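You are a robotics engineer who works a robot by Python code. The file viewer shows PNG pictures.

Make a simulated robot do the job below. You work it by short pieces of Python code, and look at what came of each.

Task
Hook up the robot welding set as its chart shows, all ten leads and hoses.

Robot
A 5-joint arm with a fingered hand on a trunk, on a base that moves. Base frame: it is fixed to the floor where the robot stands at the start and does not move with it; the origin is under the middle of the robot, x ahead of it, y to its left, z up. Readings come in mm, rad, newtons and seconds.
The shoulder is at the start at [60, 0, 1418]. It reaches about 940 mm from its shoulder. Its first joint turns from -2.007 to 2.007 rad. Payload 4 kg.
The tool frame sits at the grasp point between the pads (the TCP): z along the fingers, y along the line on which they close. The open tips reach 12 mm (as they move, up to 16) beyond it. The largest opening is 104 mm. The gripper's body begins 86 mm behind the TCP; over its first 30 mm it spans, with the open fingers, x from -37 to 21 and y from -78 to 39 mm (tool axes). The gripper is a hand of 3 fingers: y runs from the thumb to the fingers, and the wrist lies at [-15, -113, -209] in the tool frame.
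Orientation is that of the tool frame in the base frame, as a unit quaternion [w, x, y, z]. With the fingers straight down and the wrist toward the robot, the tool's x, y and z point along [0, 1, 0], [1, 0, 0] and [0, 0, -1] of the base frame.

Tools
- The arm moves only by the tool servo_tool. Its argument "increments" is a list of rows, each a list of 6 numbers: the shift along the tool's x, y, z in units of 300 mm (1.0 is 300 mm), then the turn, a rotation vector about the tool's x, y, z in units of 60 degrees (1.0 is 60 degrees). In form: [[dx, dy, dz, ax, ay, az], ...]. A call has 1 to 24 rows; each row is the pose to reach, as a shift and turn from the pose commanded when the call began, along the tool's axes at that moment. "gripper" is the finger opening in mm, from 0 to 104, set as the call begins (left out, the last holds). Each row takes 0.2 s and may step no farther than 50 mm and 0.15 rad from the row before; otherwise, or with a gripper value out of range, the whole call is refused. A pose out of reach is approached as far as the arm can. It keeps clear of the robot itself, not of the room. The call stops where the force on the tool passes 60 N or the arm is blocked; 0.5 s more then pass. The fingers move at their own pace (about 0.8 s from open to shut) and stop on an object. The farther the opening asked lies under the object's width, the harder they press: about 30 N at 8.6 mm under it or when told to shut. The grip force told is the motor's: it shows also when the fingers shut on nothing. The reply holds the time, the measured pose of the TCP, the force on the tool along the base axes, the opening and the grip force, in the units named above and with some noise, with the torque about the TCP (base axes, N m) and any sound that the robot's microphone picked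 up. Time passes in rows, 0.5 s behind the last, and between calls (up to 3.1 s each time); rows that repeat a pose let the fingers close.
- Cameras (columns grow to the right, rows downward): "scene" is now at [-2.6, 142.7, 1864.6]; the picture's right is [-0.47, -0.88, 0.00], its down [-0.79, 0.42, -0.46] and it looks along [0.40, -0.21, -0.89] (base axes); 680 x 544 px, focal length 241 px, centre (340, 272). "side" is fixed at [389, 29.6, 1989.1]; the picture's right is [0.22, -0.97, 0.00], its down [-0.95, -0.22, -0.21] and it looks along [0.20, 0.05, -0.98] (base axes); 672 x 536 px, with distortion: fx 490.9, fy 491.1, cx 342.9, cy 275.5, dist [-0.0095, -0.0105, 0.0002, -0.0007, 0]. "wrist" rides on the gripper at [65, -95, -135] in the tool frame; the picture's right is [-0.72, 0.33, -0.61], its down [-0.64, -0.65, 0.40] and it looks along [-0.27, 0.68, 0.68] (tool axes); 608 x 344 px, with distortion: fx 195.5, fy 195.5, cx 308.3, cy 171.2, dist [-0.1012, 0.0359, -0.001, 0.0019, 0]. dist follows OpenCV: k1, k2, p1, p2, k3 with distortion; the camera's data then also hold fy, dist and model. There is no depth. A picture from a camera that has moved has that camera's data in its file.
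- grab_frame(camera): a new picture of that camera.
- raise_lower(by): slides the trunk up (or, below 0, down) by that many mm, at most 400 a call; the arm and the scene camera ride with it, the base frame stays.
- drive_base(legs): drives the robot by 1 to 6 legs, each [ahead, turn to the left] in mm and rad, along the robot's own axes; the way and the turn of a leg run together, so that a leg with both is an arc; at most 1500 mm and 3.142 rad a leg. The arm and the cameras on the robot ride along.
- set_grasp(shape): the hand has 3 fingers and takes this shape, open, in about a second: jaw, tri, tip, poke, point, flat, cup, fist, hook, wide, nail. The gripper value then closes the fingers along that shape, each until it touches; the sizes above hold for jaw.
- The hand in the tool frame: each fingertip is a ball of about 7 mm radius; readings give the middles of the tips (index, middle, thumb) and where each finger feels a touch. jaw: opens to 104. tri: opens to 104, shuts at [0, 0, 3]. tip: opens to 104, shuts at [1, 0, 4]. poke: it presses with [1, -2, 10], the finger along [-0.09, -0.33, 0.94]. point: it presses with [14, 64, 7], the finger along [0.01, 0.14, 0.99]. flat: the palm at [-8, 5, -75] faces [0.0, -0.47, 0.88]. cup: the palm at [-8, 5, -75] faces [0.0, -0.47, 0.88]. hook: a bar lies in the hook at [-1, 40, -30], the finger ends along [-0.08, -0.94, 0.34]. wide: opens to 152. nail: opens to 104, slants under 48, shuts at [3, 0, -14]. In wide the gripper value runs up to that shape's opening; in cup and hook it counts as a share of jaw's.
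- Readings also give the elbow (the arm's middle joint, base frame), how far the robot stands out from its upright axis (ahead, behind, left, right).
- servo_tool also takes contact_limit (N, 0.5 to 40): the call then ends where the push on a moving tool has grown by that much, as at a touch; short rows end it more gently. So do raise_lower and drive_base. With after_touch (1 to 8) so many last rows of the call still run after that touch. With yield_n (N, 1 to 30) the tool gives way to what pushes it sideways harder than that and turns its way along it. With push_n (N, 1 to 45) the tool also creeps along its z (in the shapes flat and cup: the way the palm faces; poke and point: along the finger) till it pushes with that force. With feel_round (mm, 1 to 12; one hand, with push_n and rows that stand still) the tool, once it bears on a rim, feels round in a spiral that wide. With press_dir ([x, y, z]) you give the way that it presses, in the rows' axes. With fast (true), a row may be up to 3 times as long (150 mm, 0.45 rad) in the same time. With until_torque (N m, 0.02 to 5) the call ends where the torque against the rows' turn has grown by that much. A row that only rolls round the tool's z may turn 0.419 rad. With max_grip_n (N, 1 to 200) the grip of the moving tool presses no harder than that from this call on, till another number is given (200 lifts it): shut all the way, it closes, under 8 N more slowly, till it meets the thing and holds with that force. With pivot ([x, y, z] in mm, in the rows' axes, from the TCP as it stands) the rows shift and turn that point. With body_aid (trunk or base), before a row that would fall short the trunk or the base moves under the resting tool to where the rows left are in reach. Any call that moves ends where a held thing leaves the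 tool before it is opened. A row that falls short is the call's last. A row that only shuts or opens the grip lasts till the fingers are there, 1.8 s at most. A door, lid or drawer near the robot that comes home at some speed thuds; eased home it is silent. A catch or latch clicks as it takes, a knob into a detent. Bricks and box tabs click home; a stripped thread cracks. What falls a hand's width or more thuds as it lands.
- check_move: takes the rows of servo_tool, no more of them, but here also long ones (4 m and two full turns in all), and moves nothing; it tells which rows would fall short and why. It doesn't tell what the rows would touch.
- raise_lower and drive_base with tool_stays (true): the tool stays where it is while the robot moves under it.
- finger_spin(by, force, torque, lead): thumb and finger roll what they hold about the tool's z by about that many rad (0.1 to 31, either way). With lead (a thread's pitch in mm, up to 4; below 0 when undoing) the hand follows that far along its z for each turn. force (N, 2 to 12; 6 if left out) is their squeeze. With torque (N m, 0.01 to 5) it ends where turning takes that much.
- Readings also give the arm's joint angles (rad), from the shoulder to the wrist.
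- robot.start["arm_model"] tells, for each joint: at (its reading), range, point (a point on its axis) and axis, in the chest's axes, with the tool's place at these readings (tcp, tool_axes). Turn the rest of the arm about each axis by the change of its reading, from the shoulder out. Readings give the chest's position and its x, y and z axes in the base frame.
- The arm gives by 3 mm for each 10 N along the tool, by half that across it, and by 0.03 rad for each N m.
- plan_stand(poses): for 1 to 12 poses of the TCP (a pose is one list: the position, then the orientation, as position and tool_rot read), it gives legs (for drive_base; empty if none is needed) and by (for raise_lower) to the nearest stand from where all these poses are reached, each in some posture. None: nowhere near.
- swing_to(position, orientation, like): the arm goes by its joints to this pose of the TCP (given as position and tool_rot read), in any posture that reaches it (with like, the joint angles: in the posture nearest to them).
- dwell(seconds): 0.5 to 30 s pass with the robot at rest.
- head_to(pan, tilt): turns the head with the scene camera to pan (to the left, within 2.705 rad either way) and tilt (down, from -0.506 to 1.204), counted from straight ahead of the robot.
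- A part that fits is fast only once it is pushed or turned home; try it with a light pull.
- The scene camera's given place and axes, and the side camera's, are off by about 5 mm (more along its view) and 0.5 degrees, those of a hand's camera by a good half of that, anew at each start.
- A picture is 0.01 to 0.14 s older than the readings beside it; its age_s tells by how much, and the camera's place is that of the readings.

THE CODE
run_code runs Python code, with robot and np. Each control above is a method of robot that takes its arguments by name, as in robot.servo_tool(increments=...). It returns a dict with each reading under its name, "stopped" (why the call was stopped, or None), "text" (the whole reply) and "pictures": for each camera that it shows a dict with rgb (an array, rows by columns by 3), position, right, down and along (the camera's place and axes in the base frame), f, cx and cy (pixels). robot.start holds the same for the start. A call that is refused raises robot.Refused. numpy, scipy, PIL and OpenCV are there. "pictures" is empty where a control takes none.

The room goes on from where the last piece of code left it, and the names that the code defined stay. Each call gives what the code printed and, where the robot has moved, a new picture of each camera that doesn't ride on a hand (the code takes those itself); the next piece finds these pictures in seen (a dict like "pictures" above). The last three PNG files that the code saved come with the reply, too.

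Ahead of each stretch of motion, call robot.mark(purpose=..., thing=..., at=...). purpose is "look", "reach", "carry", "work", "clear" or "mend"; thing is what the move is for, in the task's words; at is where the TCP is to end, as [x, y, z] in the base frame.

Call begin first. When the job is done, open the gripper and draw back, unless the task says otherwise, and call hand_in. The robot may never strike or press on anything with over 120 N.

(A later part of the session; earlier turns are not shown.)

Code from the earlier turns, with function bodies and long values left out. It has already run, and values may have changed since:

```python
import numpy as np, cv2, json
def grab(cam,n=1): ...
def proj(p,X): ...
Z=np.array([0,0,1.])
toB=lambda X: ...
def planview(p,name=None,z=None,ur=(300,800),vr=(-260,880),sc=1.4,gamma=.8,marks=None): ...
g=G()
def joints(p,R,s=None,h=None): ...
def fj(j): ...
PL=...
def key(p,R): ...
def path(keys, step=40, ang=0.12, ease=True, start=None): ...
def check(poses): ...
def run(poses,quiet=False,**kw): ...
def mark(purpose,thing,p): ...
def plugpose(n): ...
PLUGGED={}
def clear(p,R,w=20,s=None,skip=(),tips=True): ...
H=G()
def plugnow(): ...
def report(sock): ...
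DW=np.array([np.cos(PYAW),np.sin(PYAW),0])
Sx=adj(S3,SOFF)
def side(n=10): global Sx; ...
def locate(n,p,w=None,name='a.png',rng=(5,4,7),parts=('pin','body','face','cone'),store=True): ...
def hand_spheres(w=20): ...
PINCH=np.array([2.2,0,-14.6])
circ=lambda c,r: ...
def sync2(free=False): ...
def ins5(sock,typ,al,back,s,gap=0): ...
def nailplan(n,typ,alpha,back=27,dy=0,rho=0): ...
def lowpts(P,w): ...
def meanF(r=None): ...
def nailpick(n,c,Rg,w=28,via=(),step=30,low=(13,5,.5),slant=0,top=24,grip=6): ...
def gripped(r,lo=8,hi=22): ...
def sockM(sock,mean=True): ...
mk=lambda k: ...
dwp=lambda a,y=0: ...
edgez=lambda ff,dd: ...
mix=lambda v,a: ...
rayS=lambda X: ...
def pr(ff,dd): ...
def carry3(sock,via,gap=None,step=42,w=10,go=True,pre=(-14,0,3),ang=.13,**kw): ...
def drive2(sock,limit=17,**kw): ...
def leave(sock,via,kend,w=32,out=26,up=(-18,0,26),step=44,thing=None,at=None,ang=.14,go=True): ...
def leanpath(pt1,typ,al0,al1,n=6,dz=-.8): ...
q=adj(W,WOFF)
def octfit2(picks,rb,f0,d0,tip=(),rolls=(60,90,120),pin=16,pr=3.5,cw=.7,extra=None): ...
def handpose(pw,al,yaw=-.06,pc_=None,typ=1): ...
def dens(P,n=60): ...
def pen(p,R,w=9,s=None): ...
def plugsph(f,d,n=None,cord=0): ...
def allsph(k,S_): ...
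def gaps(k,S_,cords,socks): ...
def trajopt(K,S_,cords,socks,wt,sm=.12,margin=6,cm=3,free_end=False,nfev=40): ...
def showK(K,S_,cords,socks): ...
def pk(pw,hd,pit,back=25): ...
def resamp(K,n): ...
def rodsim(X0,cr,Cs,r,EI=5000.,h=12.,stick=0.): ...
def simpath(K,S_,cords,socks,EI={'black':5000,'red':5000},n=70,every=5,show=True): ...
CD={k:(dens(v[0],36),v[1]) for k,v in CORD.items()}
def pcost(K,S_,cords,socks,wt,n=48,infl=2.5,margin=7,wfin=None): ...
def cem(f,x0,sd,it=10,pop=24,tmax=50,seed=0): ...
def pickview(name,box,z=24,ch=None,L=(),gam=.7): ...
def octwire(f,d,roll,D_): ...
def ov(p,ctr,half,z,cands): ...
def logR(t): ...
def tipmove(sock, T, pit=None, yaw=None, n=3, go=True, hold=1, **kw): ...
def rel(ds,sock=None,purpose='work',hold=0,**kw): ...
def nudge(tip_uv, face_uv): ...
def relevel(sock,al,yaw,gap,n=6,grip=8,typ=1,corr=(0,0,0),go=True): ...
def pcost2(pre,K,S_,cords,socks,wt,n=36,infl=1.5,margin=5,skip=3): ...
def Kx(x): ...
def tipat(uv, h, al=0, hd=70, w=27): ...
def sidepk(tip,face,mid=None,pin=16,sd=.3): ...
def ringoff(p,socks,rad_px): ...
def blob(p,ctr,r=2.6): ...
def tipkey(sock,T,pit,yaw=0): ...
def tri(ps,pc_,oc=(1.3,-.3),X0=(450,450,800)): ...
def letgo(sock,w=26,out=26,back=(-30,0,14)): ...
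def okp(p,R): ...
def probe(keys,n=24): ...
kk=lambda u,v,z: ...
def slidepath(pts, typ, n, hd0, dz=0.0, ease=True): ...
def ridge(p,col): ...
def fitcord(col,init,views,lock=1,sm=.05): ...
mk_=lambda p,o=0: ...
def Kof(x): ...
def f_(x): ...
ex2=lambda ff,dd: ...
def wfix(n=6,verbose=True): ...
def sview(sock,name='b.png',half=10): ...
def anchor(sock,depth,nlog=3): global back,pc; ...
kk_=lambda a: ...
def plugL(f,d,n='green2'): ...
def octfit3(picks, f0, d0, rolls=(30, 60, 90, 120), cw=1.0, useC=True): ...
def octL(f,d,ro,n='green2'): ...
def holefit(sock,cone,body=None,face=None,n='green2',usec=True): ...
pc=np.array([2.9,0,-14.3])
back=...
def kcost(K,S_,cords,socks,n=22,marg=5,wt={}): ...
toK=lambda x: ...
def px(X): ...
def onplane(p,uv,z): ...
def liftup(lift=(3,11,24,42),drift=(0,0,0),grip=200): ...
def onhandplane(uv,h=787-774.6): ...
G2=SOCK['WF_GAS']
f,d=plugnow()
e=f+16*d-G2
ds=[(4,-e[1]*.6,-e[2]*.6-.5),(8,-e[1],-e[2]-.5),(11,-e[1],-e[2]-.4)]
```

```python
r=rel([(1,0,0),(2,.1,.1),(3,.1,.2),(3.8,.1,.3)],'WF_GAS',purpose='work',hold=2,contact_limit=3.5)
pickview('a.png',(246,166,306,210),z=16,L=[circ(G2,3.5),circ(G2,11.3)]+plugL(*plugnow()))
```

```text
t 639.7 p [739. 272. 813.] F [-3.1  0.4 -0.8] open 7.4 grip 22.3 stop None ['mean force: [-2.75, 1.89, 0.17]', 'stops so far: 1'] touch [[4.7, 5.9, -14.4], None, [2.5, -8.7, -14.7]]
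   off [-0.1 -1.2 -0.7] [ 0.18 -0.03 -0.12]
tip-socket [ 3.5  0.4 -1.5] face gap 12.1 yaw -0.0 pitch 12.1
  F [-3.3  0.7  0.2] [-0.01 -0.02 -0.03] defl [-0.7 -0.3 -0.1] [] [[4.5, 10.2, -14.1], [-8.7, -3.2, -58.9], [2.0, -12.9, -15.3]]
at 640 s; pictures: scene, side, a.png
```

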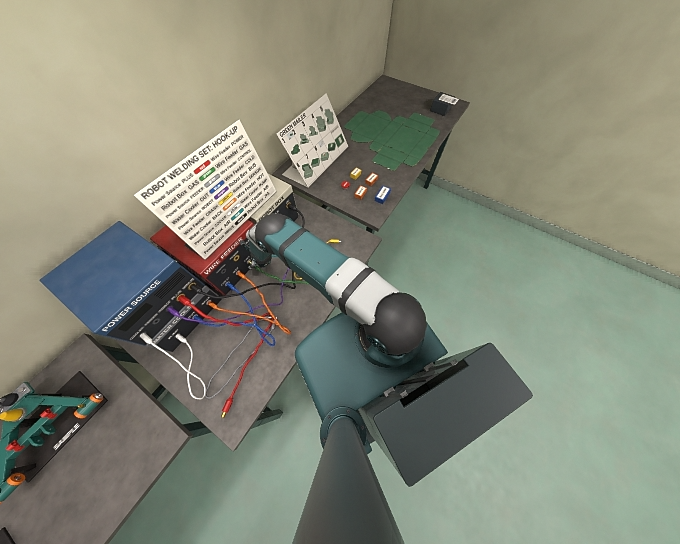

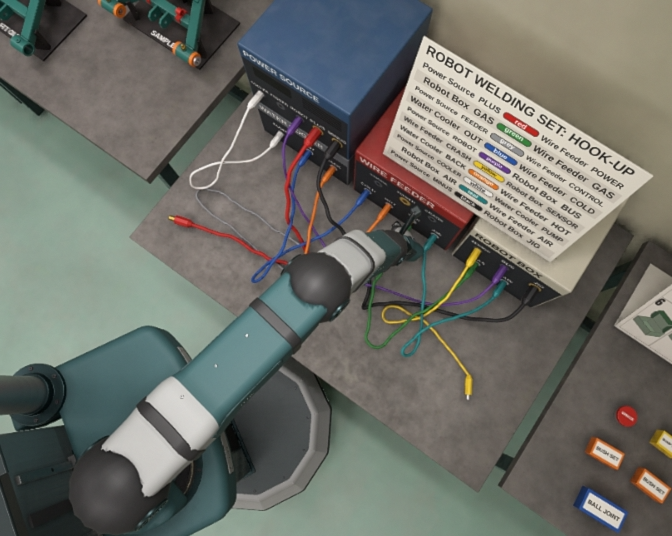

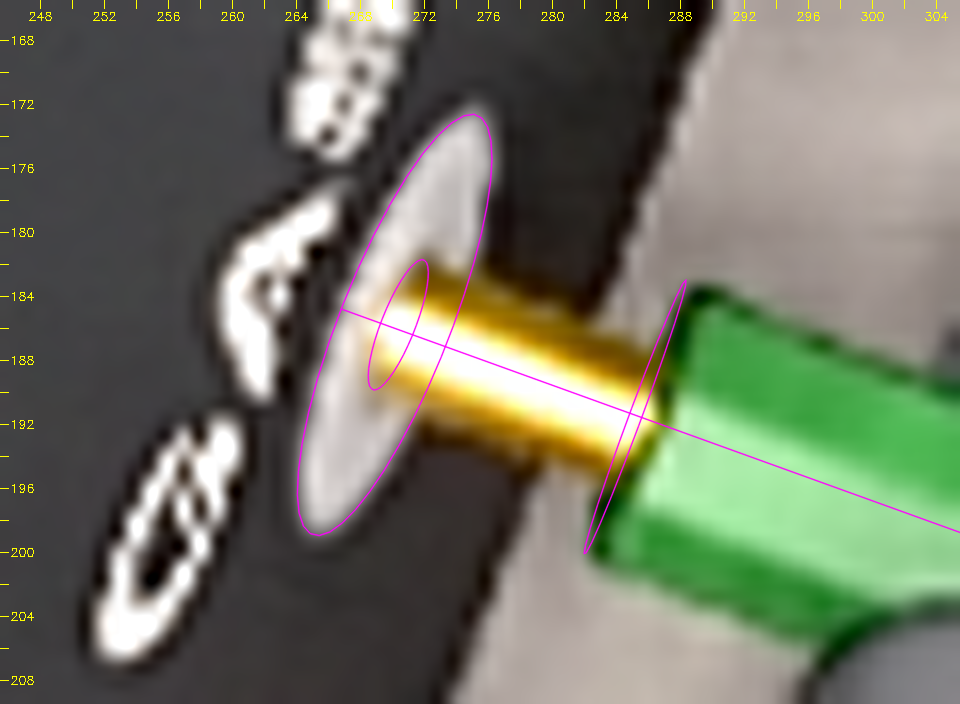

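```python
anchor('WF_GAS',2.8)
print(pc,back)
P=relevel('WF_GAS',37,-.13,8.5,go=False)
S_=hand_spheres(8)
for p_ in P:print({n:int(v.min()) for n,v in gaps(key(*p_),S_,CD,['WF_AIR','WF_HOT']).items() if v.min()<12})
r=relevel('WF_GAS',37,-.13,8.5,n=6,grip=9)
pickview('a.png',(256,166,336,226),z=13,L=[circ(G2,3.5),circ(G2,11.3)]+plugL(*plugnow()))
```

```text
pc [  3.4  -1.5 -14.6] back 21.1 [ 0.94 -0.12  0.32] alpha 19
tip-socket [2.8 0.  0. ] face gap 12.8 yaw -2.6 pitch 12.6
[  3.45  -1.55 -14.65] 21.09904387852405
pinch shift [ 3.8 -1.7  8.1] turn [-0.4 10.1]
{'tealW': 3, 'WF_AIR': 2}
{'tealW': 3, 'WF_AIR': 2}
{'tealW': 4, 'WF_AIR': 3}
{'tealW': 5, 'WF_AIR': 4}
{'tealW': 5, 'WF_AIR': 5}
{'tealW': 6, 'WF_AIR': 5}
pinch shift [ 3.8 -1.7  8.1] turn [-0.4 10.1]
t 641.4 p [744.5 271.3 822.1] F [-2.1  1.5 -1.3] open 7.3 grip 9.2 stop None ['stops so far: 1'] touch [[3.9, 6.0, -14.1], [-12.1, 4.0, -30.5], [5.8, -8.9, -11.2]]
   off [ 0.2 -0.3 -0.3] [-0.08  0.36  0.06]
tip-socket [ 7.7 -0.1  0. ] face gap 8.3 yaw -1.0 pitch 0.4
  F [-2.1  1.5 -1.3] [-0.    0.05  0.02] defl [-0.6  0.2 -0.4] pinch-axis [-29.4   0.5  -0.2] [] [[4.0, 9.9, -12.8], [-8.0, -1.3, -59.2], [2.8, -13.3, -13.9]]
at 641 s; pictures: scene, side, a.png
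```

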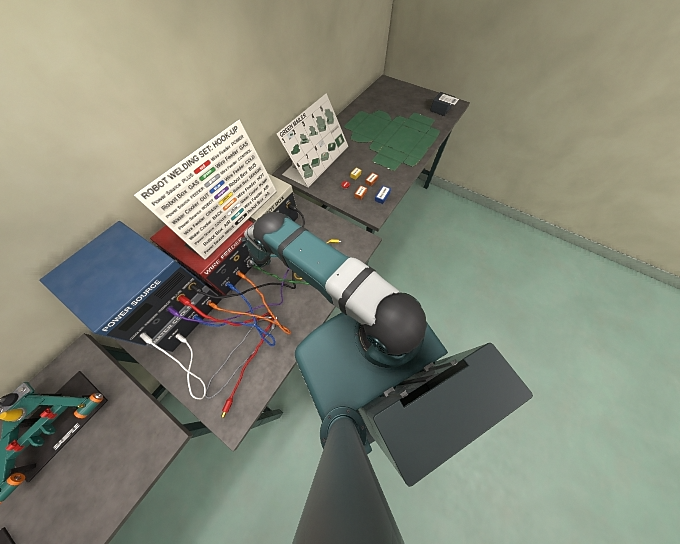

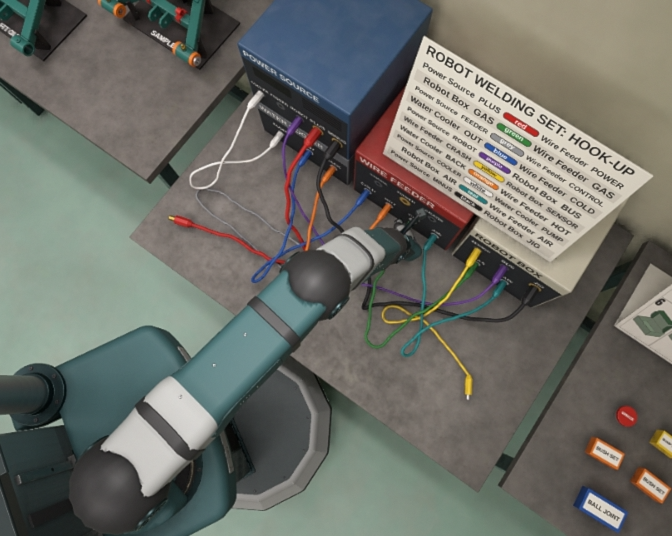

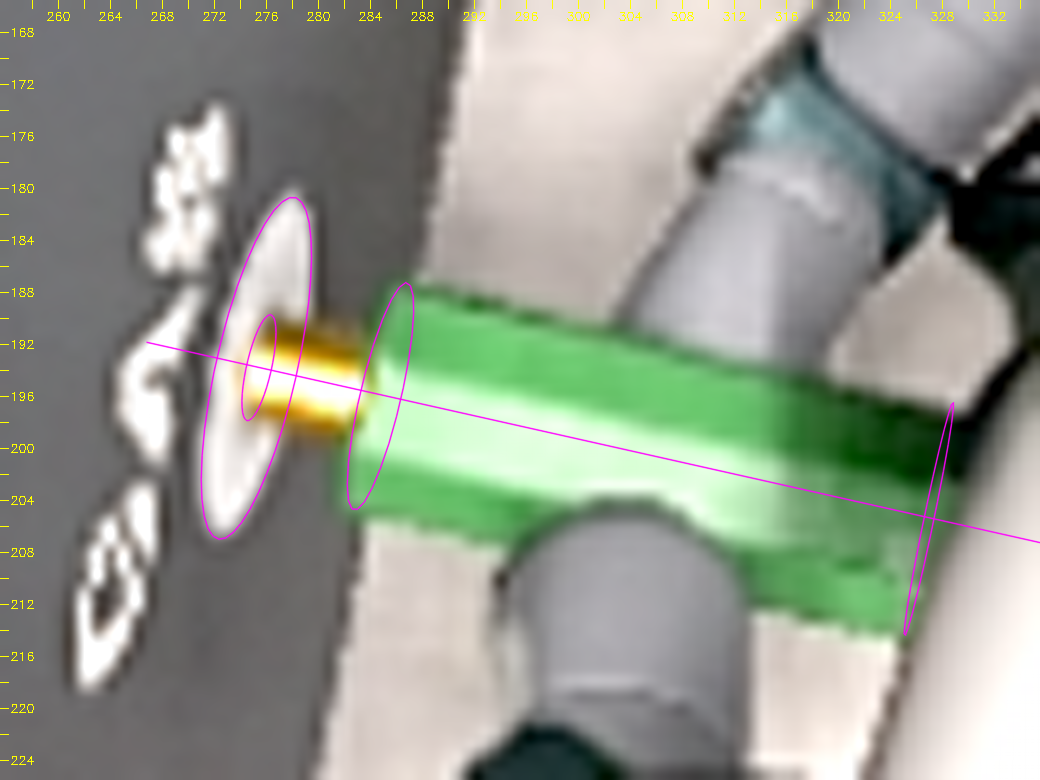

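```python
r=rel([(1.2,0,.1),(2.4,0,.3),(3.6,0,.6),(4.8,0,1.0),(6,0,1.4)],'WF_GAS',purpose='work',hold=2,gripper=0,max_grip_n=24)
print('pinch',(g.p+g.R@pc-G2).round(1))
pickview('a.png',(256,166,336,226),z=13,L=[circ(G2,3.5),circ(G2,11.3)]+plugL(*plugnow()))
```

```text
t 642.9 p [747.1 270.8 823.4] F [-8.2  3.8 -1. ] open 6.8 grip 23.9 stop None ['mean force: [-6.15, 7.5, -1.34]', 'stops so far: 1'] touch [[2.3, 6.1, -14.2], [-12.6, 2.9, -30.6], [4.5, -10.6, -10.9]]
   off [-3.2 -0.7 -0.4] [0.02 0.39 0.22]
tip-socket [10.8  0.3  0.8] face gap 5.2 yaw -0.8 pitch 0.3
  F [-8.5  4.6 -1.3] [-0.02 -0.07  0.12] defl [-3.6  0.5 -1. ] [] [[3.1, 9.1, -14.0], [-7.8, -2.1, -59.5], [1.8, -15.0, -13.4]]
pinch [-26.3   0.7   0.6]
at 643 s; pictures: scene, side, a.png
```

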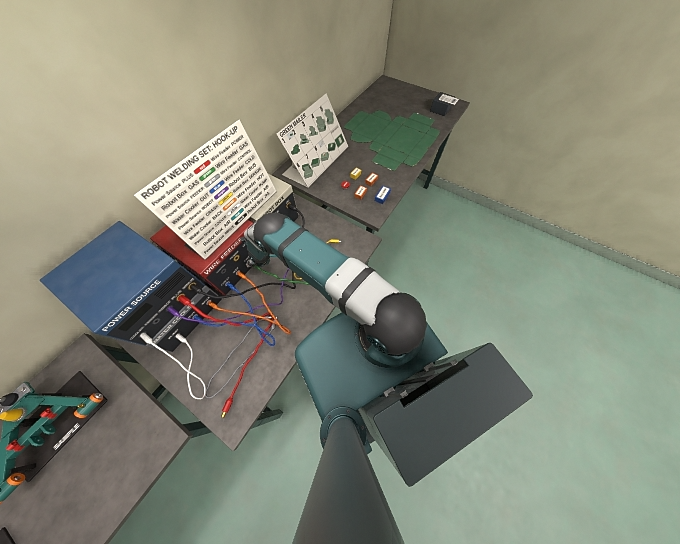

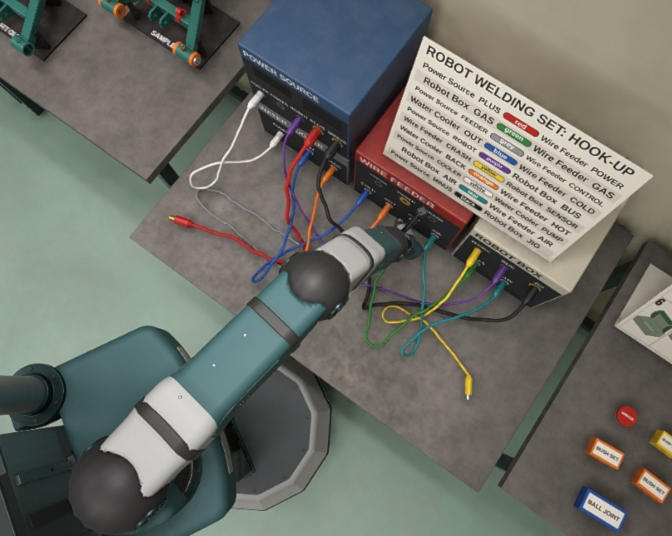

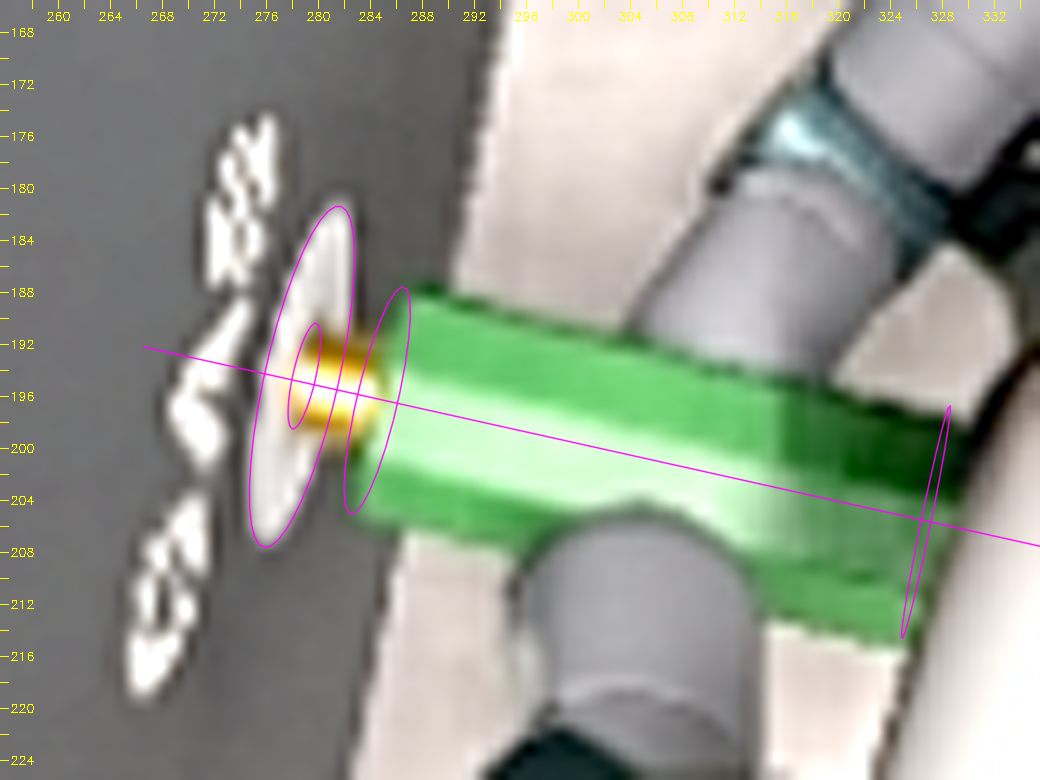

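```python
r=rel([(1.4,.5,.2),(2.8,.8,.4),(4.2,1.0,.7),(5.6,1.0,1.0),(7,1.0,1.2)],'WF_GAS',purpose='work',hold=2)
print('pinch',(g.p+g.R@pc-G2).round(1))
pickview('a.png',(256,166,336,226),z=13,L=[circ(G2,3.5),circ(G2,11.3)]+plugL(*plugnow()))
```

```text
t 644.4 p [752.8 270.7 823.7] F [-11.9   1.8  -3.8] open 6.6 grip 24.0 stop None ['mean force: [-10.06, 6.11, -3.97]', 'heard: snap', 'stops so far: 1'] touch [[3.3, 6.1, -12.4], [-11.6, 3.3, -30.8], [4.1, -8.8, -11.6]]
   off [-4.4 -1.9 -1.3] [-0.01  0.35  0.1 ]
tip-socket [16.5  0.   1.5] face gap -0.5 yaw -0.7 pitch 0.4
  F [-11.6   1.8  -4. ] [-0.   -0.04  0.05] defl [-4.9 -0.8 -1.6] ['heard: snap'] [[2.2, 10.4, -13.3], [-7.8, -2.1, -59.5], [1.8, -15.0, -13.4]]
pinch [-20.6   0.4   1.2]
at 644 s; pictures: scene, side, a.png
```

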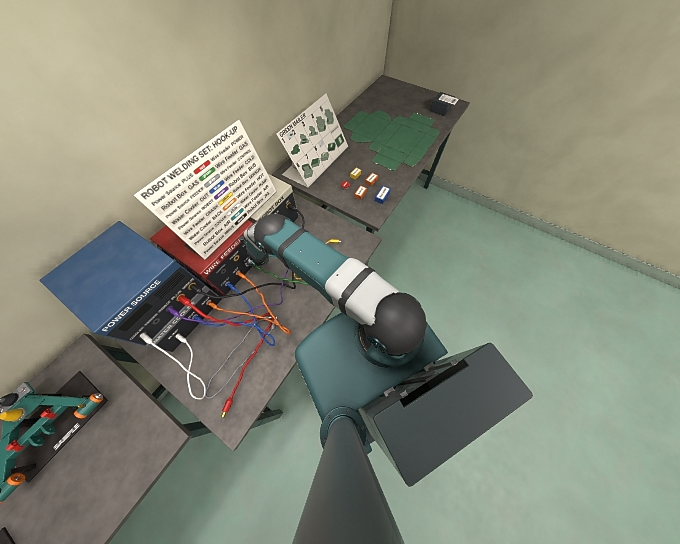

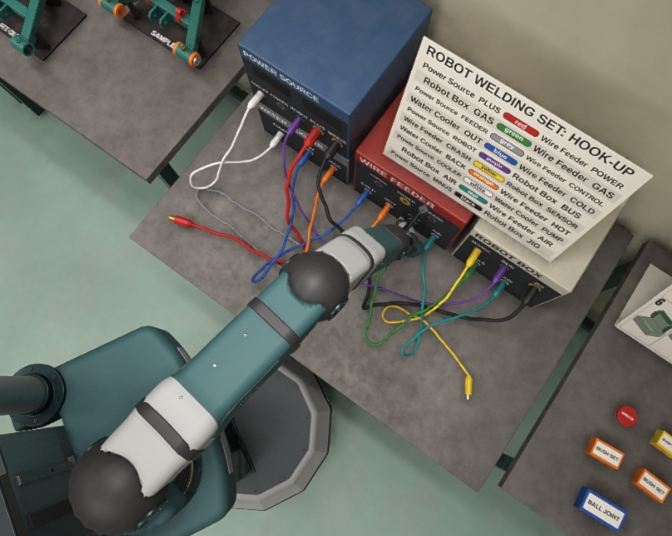

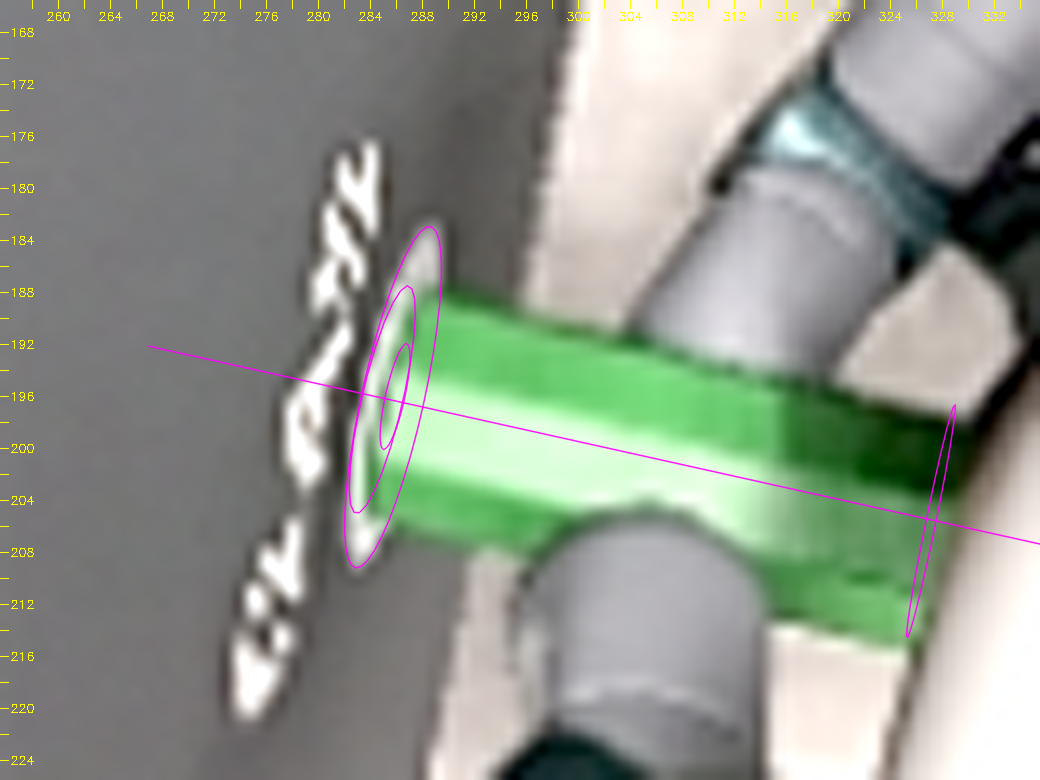

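```python
PLUGGED['WF_GAS']='green1'
side(24);sc_=grab('scene',16)
planview(Sx,'a.png',ur=(330,760),vr=(-130,330),sc=2.6)
PL['yellow2']=(498,-81,-150)
f,d=locate('yellow2',Sx,name='b.png');print(PL['yellow2'])
for al in(-4,0,4):c,Rg=nailplan('yellow2',-1,al,back=25)
for typ,al,back in((-1,26,25),(-1,32,25),(-1,38,25),(1,30,25)):
    p_,R_=ins5('WF_CRASH',typ,al,back,g.s);c_=clear(p_,R_,11)
    print(typ,al,{k:(round(float(v[0]),1),int(v[1])) for k,v in c_.items() if v[0]<16},fj(joints(p_,R_)))
```

```text
face [499.9 -83.4 787.9] heading -148.0 pitch -0.0 rb 8.2 n [49] rms 0.39 sd [0.3 0.3 0.2 0.9 0.5 0.2]
(np.float64(499.92597618432256), np.float64(-83.41514904733259), np.float64(-147.9895660383404))
alpha -4.0 turn 7.8 D595 r467 radial-45 j1 -16 j2 1.57 j4 1.32 j6 -0.39 roll7 pitch53 TCP [520.2 -70.9 773.8]
alpha 0.0 turn 13.3 D596 r470 radial-45 j1 -16 j2 1.56 j4 1.31 j6 -0.38 roll-0 pitch53 TCP [519.6 -71.7 773.7]
alpha 4.0 turn 18.9 D596 r471 radial-44 j1 -16 j2 1.56 j4 1.31 j6 -0.38 roll-7 pitch53 TCP [519.1 -72.7 774.1]
-1 26 {'WF': (11.6, 11)} D624 r582 radial-6 j1 22 j2 1.36 j4 1.15 j6 0.28 roll-113 pitch69
-1 32 {'WF': (13.9, 11)} D610 r563 radial-6 j1 22 j2 1.33 j4 1.24 j6 0.13 roll-118 pitch65
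-1 38 {} D597 r545 radial-6 j1 22 j2 1.32 j4 1.31 j6 -0.01 roll-122 pitch60
1 30 {} D598 r547 radial-11 j1 17 j2 1.32 j4 1.30 j6 0.10 roll97 pitch66
at 644 s; pictures: a.png, b.png
```

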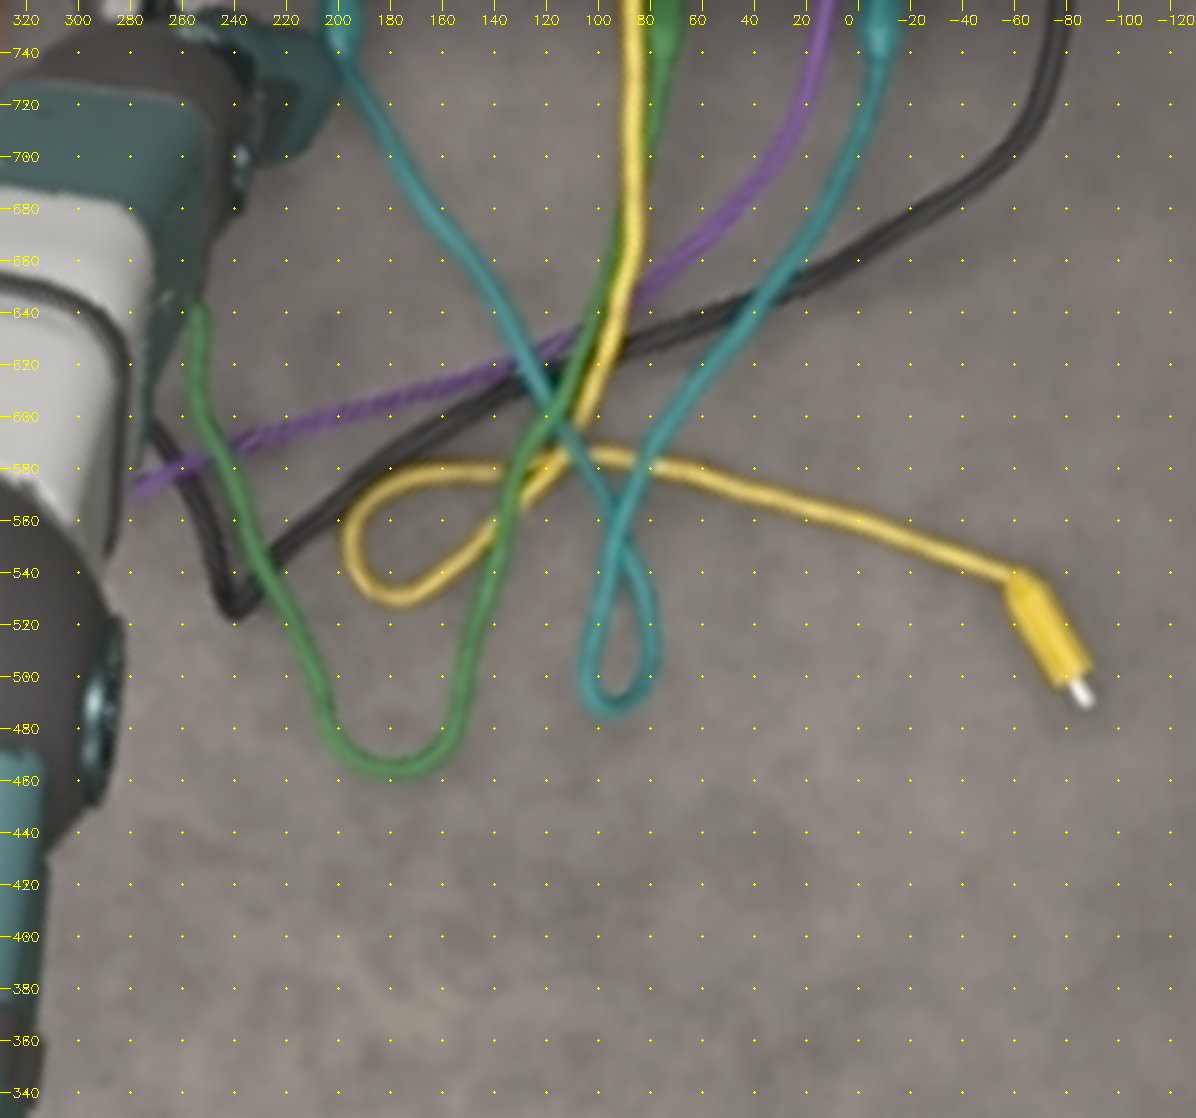

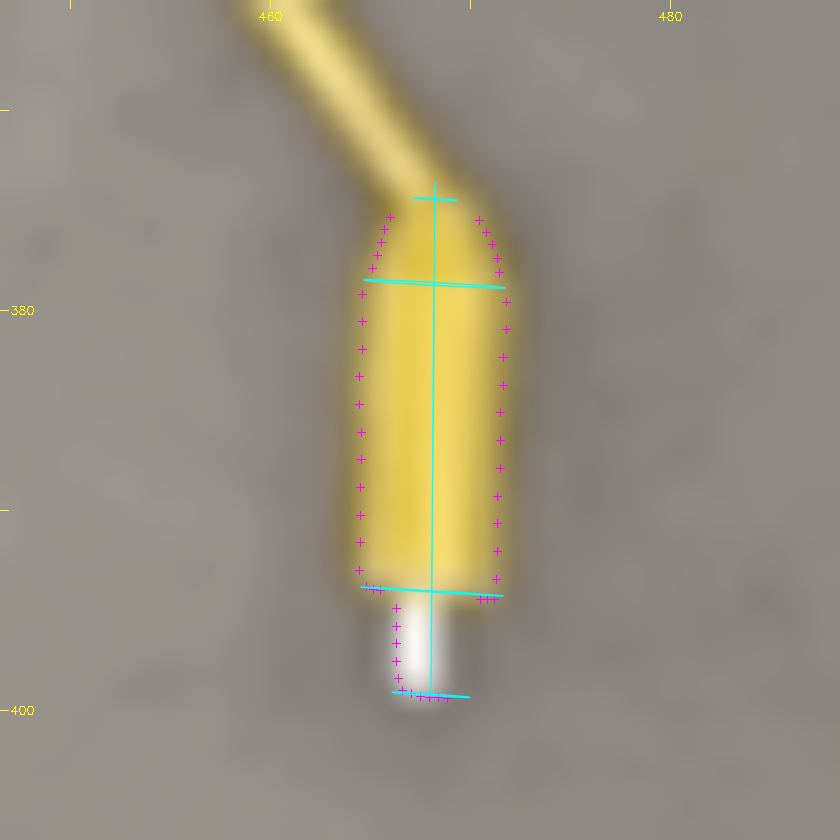

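```python
c,Rg=nailplan('yellow2',-1,-2,back=26);kg=key(c,Rg)
kc=key(g.cp,g.cR);k0=kc.copy();df=g.p-g.cp;k0[:3]=g.cp+df*[1,.5,.8]-DW*.5;zt=g.cR[:,2]
mix=lambda v:np.r_[v[:3],kc[3:]*(1-v[3])+kg[3:]*v[3]]
ks=[k0+np.r_[-zt*22+[0,2,0],0,0],k0+np.r_[-zt*50+[-16,4,14],0,0],mix((630,235,935,.2)),mix((545,90,935,.6)),mix((520,-45,875,.95)),kg+np.r_[0,0,52,0,0]]
P=[mk(k0)]*2+path(ks,step=42,ang=.14,start=k0)
S_=hand_spheres(24);m={}
for i,p_ in enumerate(P):
    for n,v in gaps(key(*p_),S_,CD,['WF_AIR','WF_HOT','WF_GAS','RB_SENSOR']).items():
        if v.min()<m.get(n,(15,))[0]:m[n]=(int(v.min()),i)
print(len(P),m,check(P)[:25])
mark('clear','green lead',P[5][0]);run([mk((kc+k0)/2),mk(k0)],quiet=True)
r=run(P[1:7],gripper=22,quiet=True)
if not r['stopped']:
    H.n='yellow2';mark('reach','yellow lead',c);r=run(P[7:],gripper=31)
    wfix(verbose=False);f,d,hd=plugpose('yellow2');cc=proj(q,toB(f-15*d)).ravel().astype(int)
    pickview('a.png',(cc[0]-45,cc[1]-35,cc[0]+45,cc[1]+35),z=11,L=plugL(f,d,'yellow2'))
```

```text
alpha -2.0 turn 10.6 D596 r469 radial-45 j1 -16 j2 1.57 j4 1.31 j6 -0.38 roll3 pitch53 TCP [520.7 -70.8 773.8]
18 {'tealW': (3, 0), 'WF_AIR': (1, 0), 'WF_GAS': (-6, 1), 'panel': (9, 0)} every row is in reach
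fin
t 645.1 p [753.1 271.9 822.7] F [-2.4  0.3 -4.1] open 6.5 grip 23.8 stop None ['stops so far: 1'] touch [[3.1, 6.6, -13.0], [-11.8, 2.6, -31.3], [4.0, -9.0, -11.0]]
t 648.2 p [632.7 234.1 936.1] F [ 0.4 -0.1  0.1] open 22.7 grip 0.0 stop None ['stops so far: 1'] touch [None, None, None]
t 650.8 p [520.7 -71.1 825.8] F [0.1 0.3 0.7] open 30.7 grip 0.0 stop None ['stops so far: 1'] touch [None, None, None]
   off [-0.  -0.3  0. ] [-0.01  0.11 -0.24]
camfix: no landmarks
at 651 s; pictures: scene, side, a.png
```

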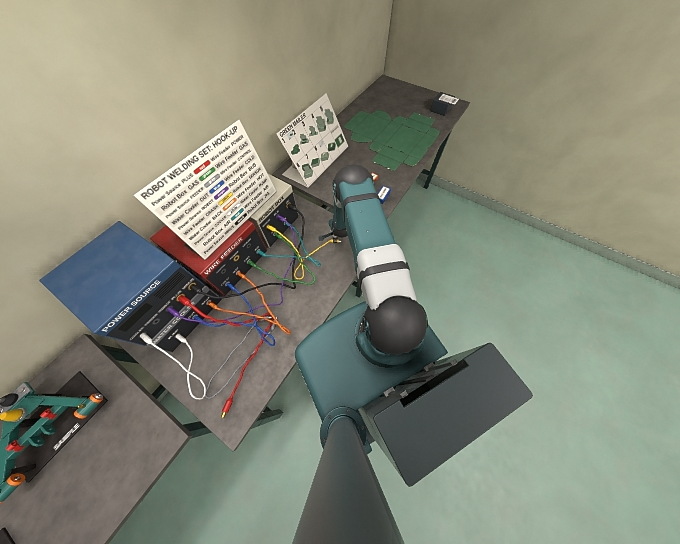

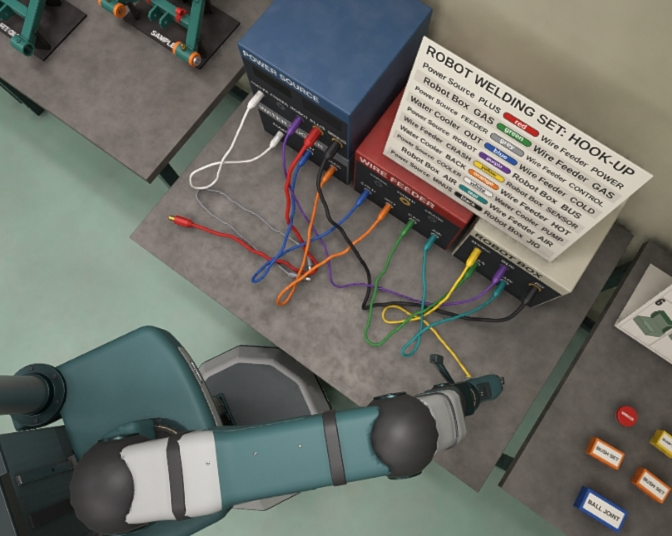

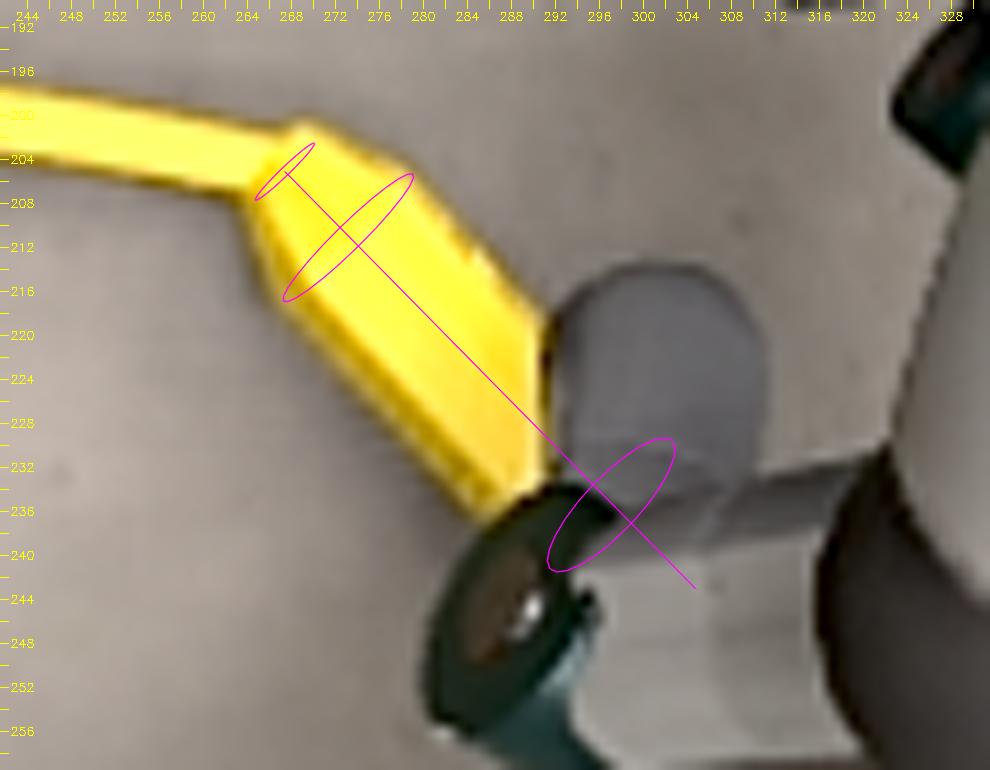

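```python
SxA=side(32);scA=grab('scene',24);sync2(True)
r=nailpick('yellow2',c,Rg,w=31,grip=7)
print(gripped(r),r['fingertips'])
wfix(verbose=False);f,d,hd=plugpose('yellow2')
pickview('a.png',(264,156,354,240),z=11,L=plugL(f,d,'yellow2'))
```

```text
t 651.9 p [521.9 -70.5 774.1] F [-0.9 -0.  -0.9] open 30.7 grip 0.1 stop None ['stops so far: 1'] touch [None, None, None]
  at table F [-0.9 -0.  -0.9] z 774.1 plan 773.8 [None, None, None]
t 652.8 p [521.6 -71.1 773.4] F [-0.6 -0.5  1.4] open 30.9 grip 0.2 stop None ['mean force: [0.15, 0.18, 0.76]', 'stops so far: 1'] touch [[5.9, 18.0, -7.4], None, None]
  pressed F [0.1 0.2 0.8] z 773.4 [array([ 5.9, 18. , -7.4]), None, None]
t 654.5 p [521.7 -70.9 772.8] F [-0.2 -0.7  3.4] open 14.7 grip 7.5 stop None ['mean force: [0.06, -0.6, 2.68]', 'stops so far: 1'] touch [[6.3, 7.2, -10.6], None, [-0.1, -18.2, -11.8]]
True [[4.2, 8.1, -14.6], [-8.6, -4.4, -47.8], [1.1, -21.6, -15.1]]
camfix: no landmarks
at 655 s; pictures: scene, side, a.png
```

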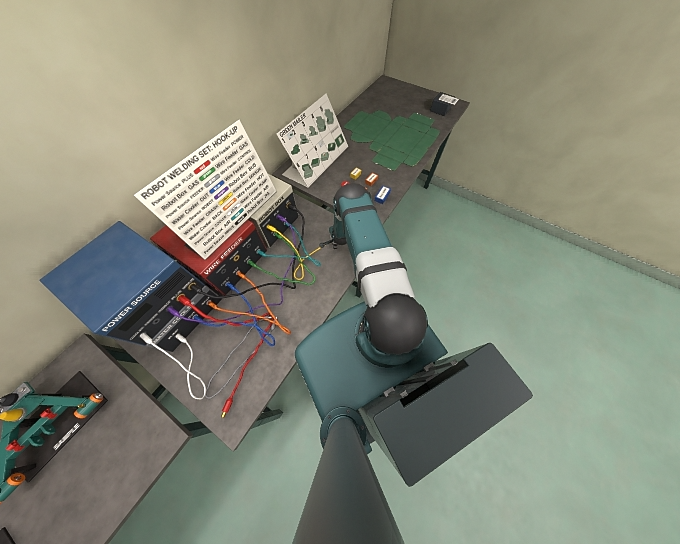

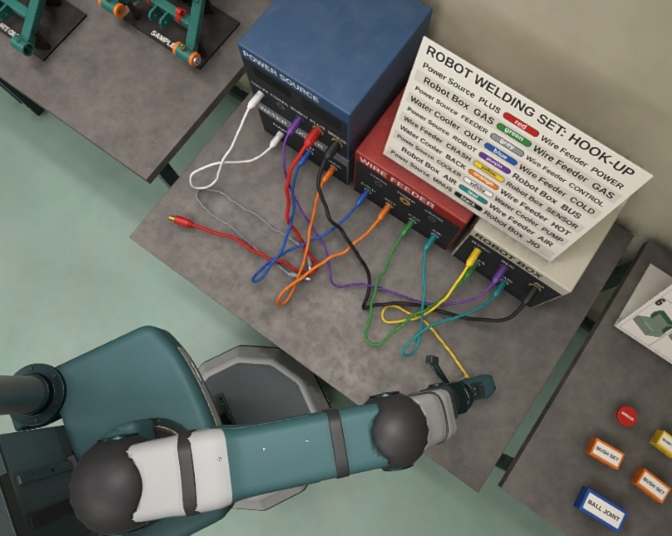

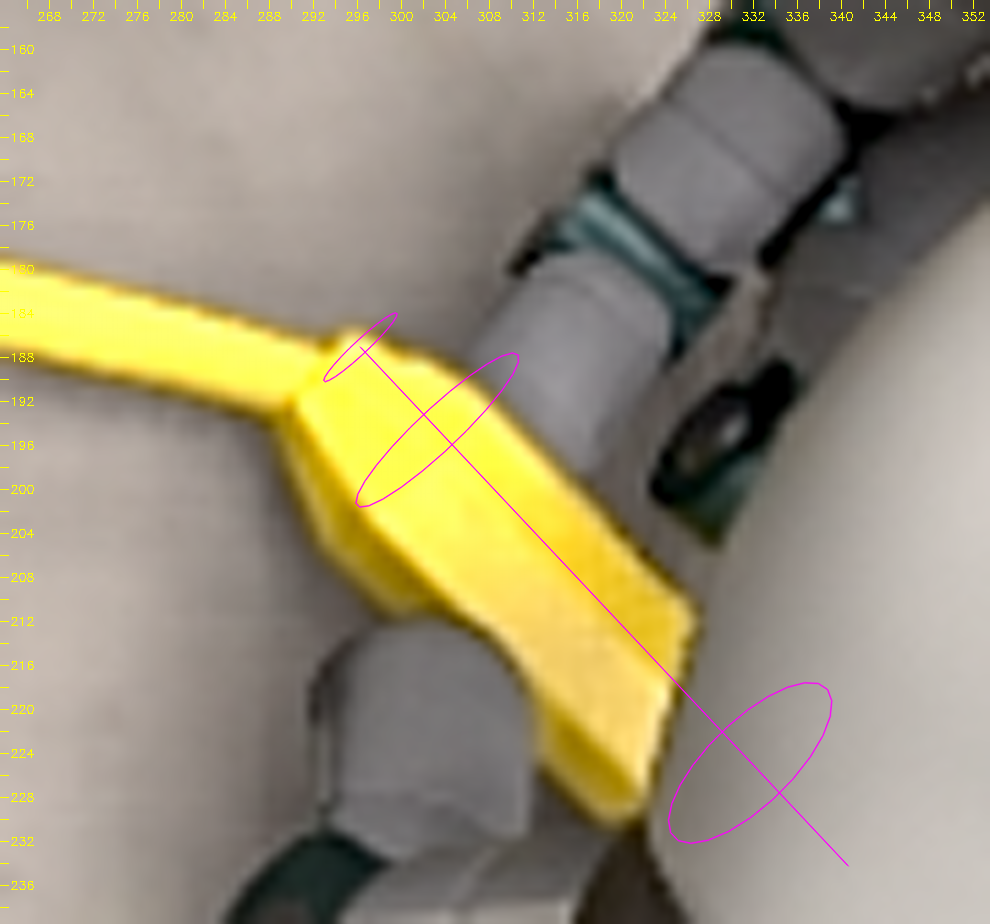

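```python
p0=(g.cp+g.cR@PINCH)[:2];print(p0,g.cp[2])
P=slidepath([(p0[0],p0[1],-2),(495,-66,7),(458,-48,18),(425,-22,27)],-1,9,-138,dz=.5)
print(check(P)[:25],lowpts(P,12))
mark('carry','yellow lead',P[-1][0]);r=run(P,gripper=0,max_grip_n=8);print(r['fingertips'])
wfix(16,verbose=False);pickview('a.png',(264,156,354,240),z=11);side(8);planview(Sx,'b.png',ur=(300,700),vr=(-150,330),sc=2)
```

```text
[522.88  -69.595] 770.456792876158
headings [-134, -130, -125, -120, -115, -112, -108, -106, -105]
every row is in reach
fin [1, 1, 1, 2, 2, 2, 2, 2, 2]
t 656.7 p [422.7 -29.9 779.3] F [-0.   0.1  1.2] open 12.0 grip 8.2 stop None ['stops so far: 1'] touch [[3.6, 3.5, -14.5], None, [2.0, -12.5, -15.3]]
   off [-0.   0.4  1.7] [ 0.04  0.18 -0.  ]
[[3.3, 7.6, -13.6], [-8.5, -3.0, -58.0], [3.6, -18.0, -16.4]]
camfix: no landmarks
at 657 s; pictures: scene, side, a.png, b.png
```

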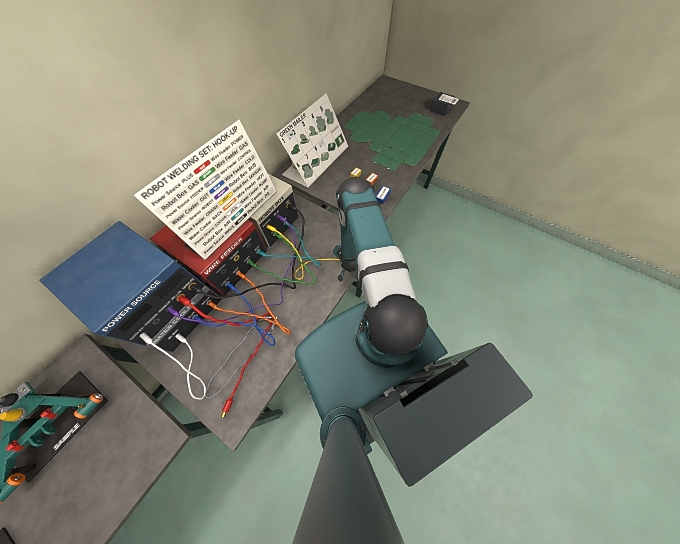

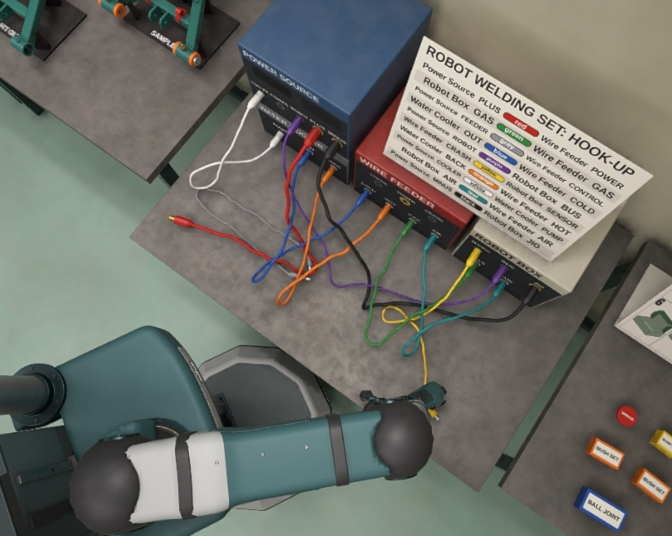

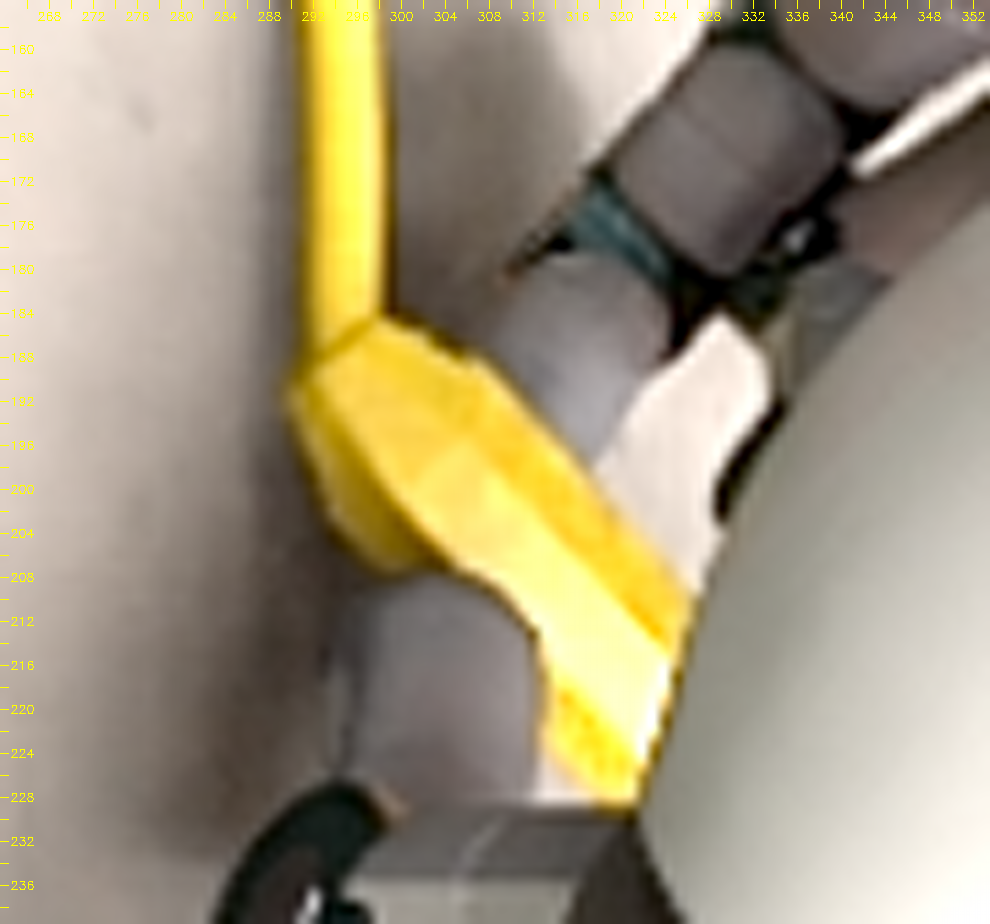

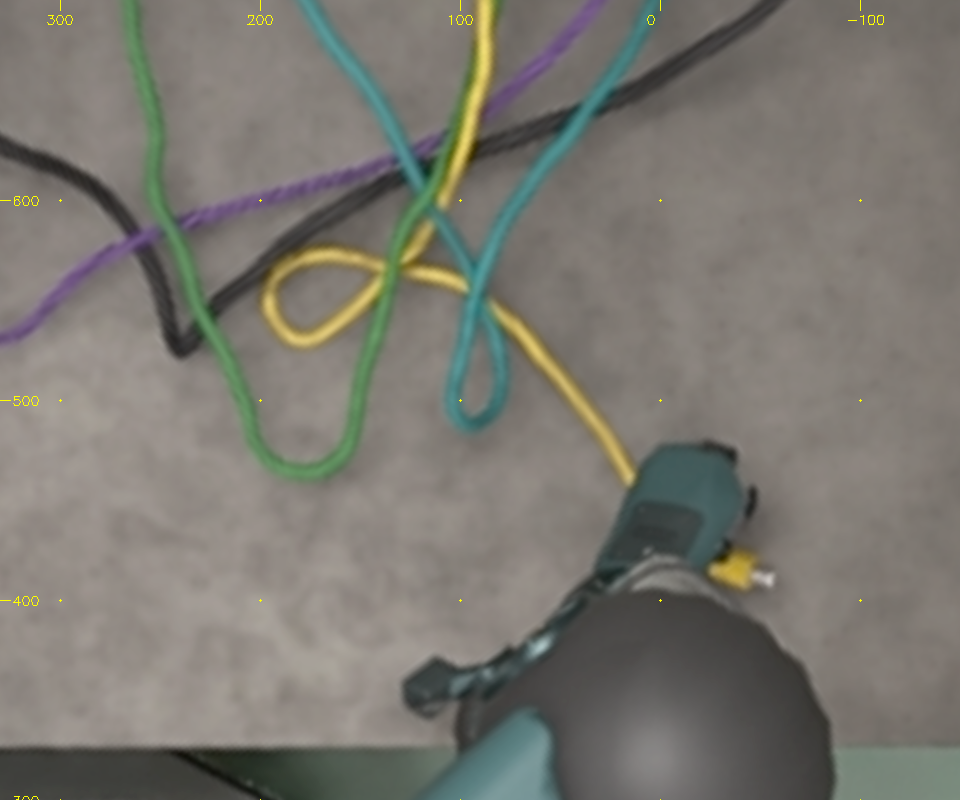

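```python
pd=[float(x) for x in g.cR.T@-Z]
k_=key(g.cp,g.cR)
mark('carry','yellow lead',g.cp+[-4,5,-3])
r=run([mk(k_+np.r_[-2,2.5,-1.2,0,0]),mk(k_+np.r_[-4,5,-2.4,0,0])],quiet=True)
r=run([(g.cp,g.cR)]*3,push_n=4,press_dir=pd);sync2();print(meanF(),r['fingertips'])
wfix(16,verbose=False);pickview('a.png',(274,166,344,240),z=13)
```

```text
t 657.5 p [418.9 -26.2 778.4] F [ 0.7 -1.4  4.4] open 12.4 grip 8.0 stop None ['stops so far: 1'] touch [[3.4, 2.7, -15.0], None, [1.9, -13.7, -16.3]]
t 658.2 p [419.  -26.2 778.4] F [ 0.9 -1.7  4.4] open 12.4 grip 7.5 stop None ['mean force: [-0.16, -1.71, 4.42]', 'stops so far: 1'] touch [[3.7, 2.2, -15.6], None, [2.1, -13.7, -16.0]]
[ 0.499 -1.643  4.42 ] [[3.9, 7.7, -15.3], [-8.5, -3.0, -58.0], [2.1, -17.5, -15.5]]
camfix: no landmarks
at 658 s; pictures: scene, side, a.png
```

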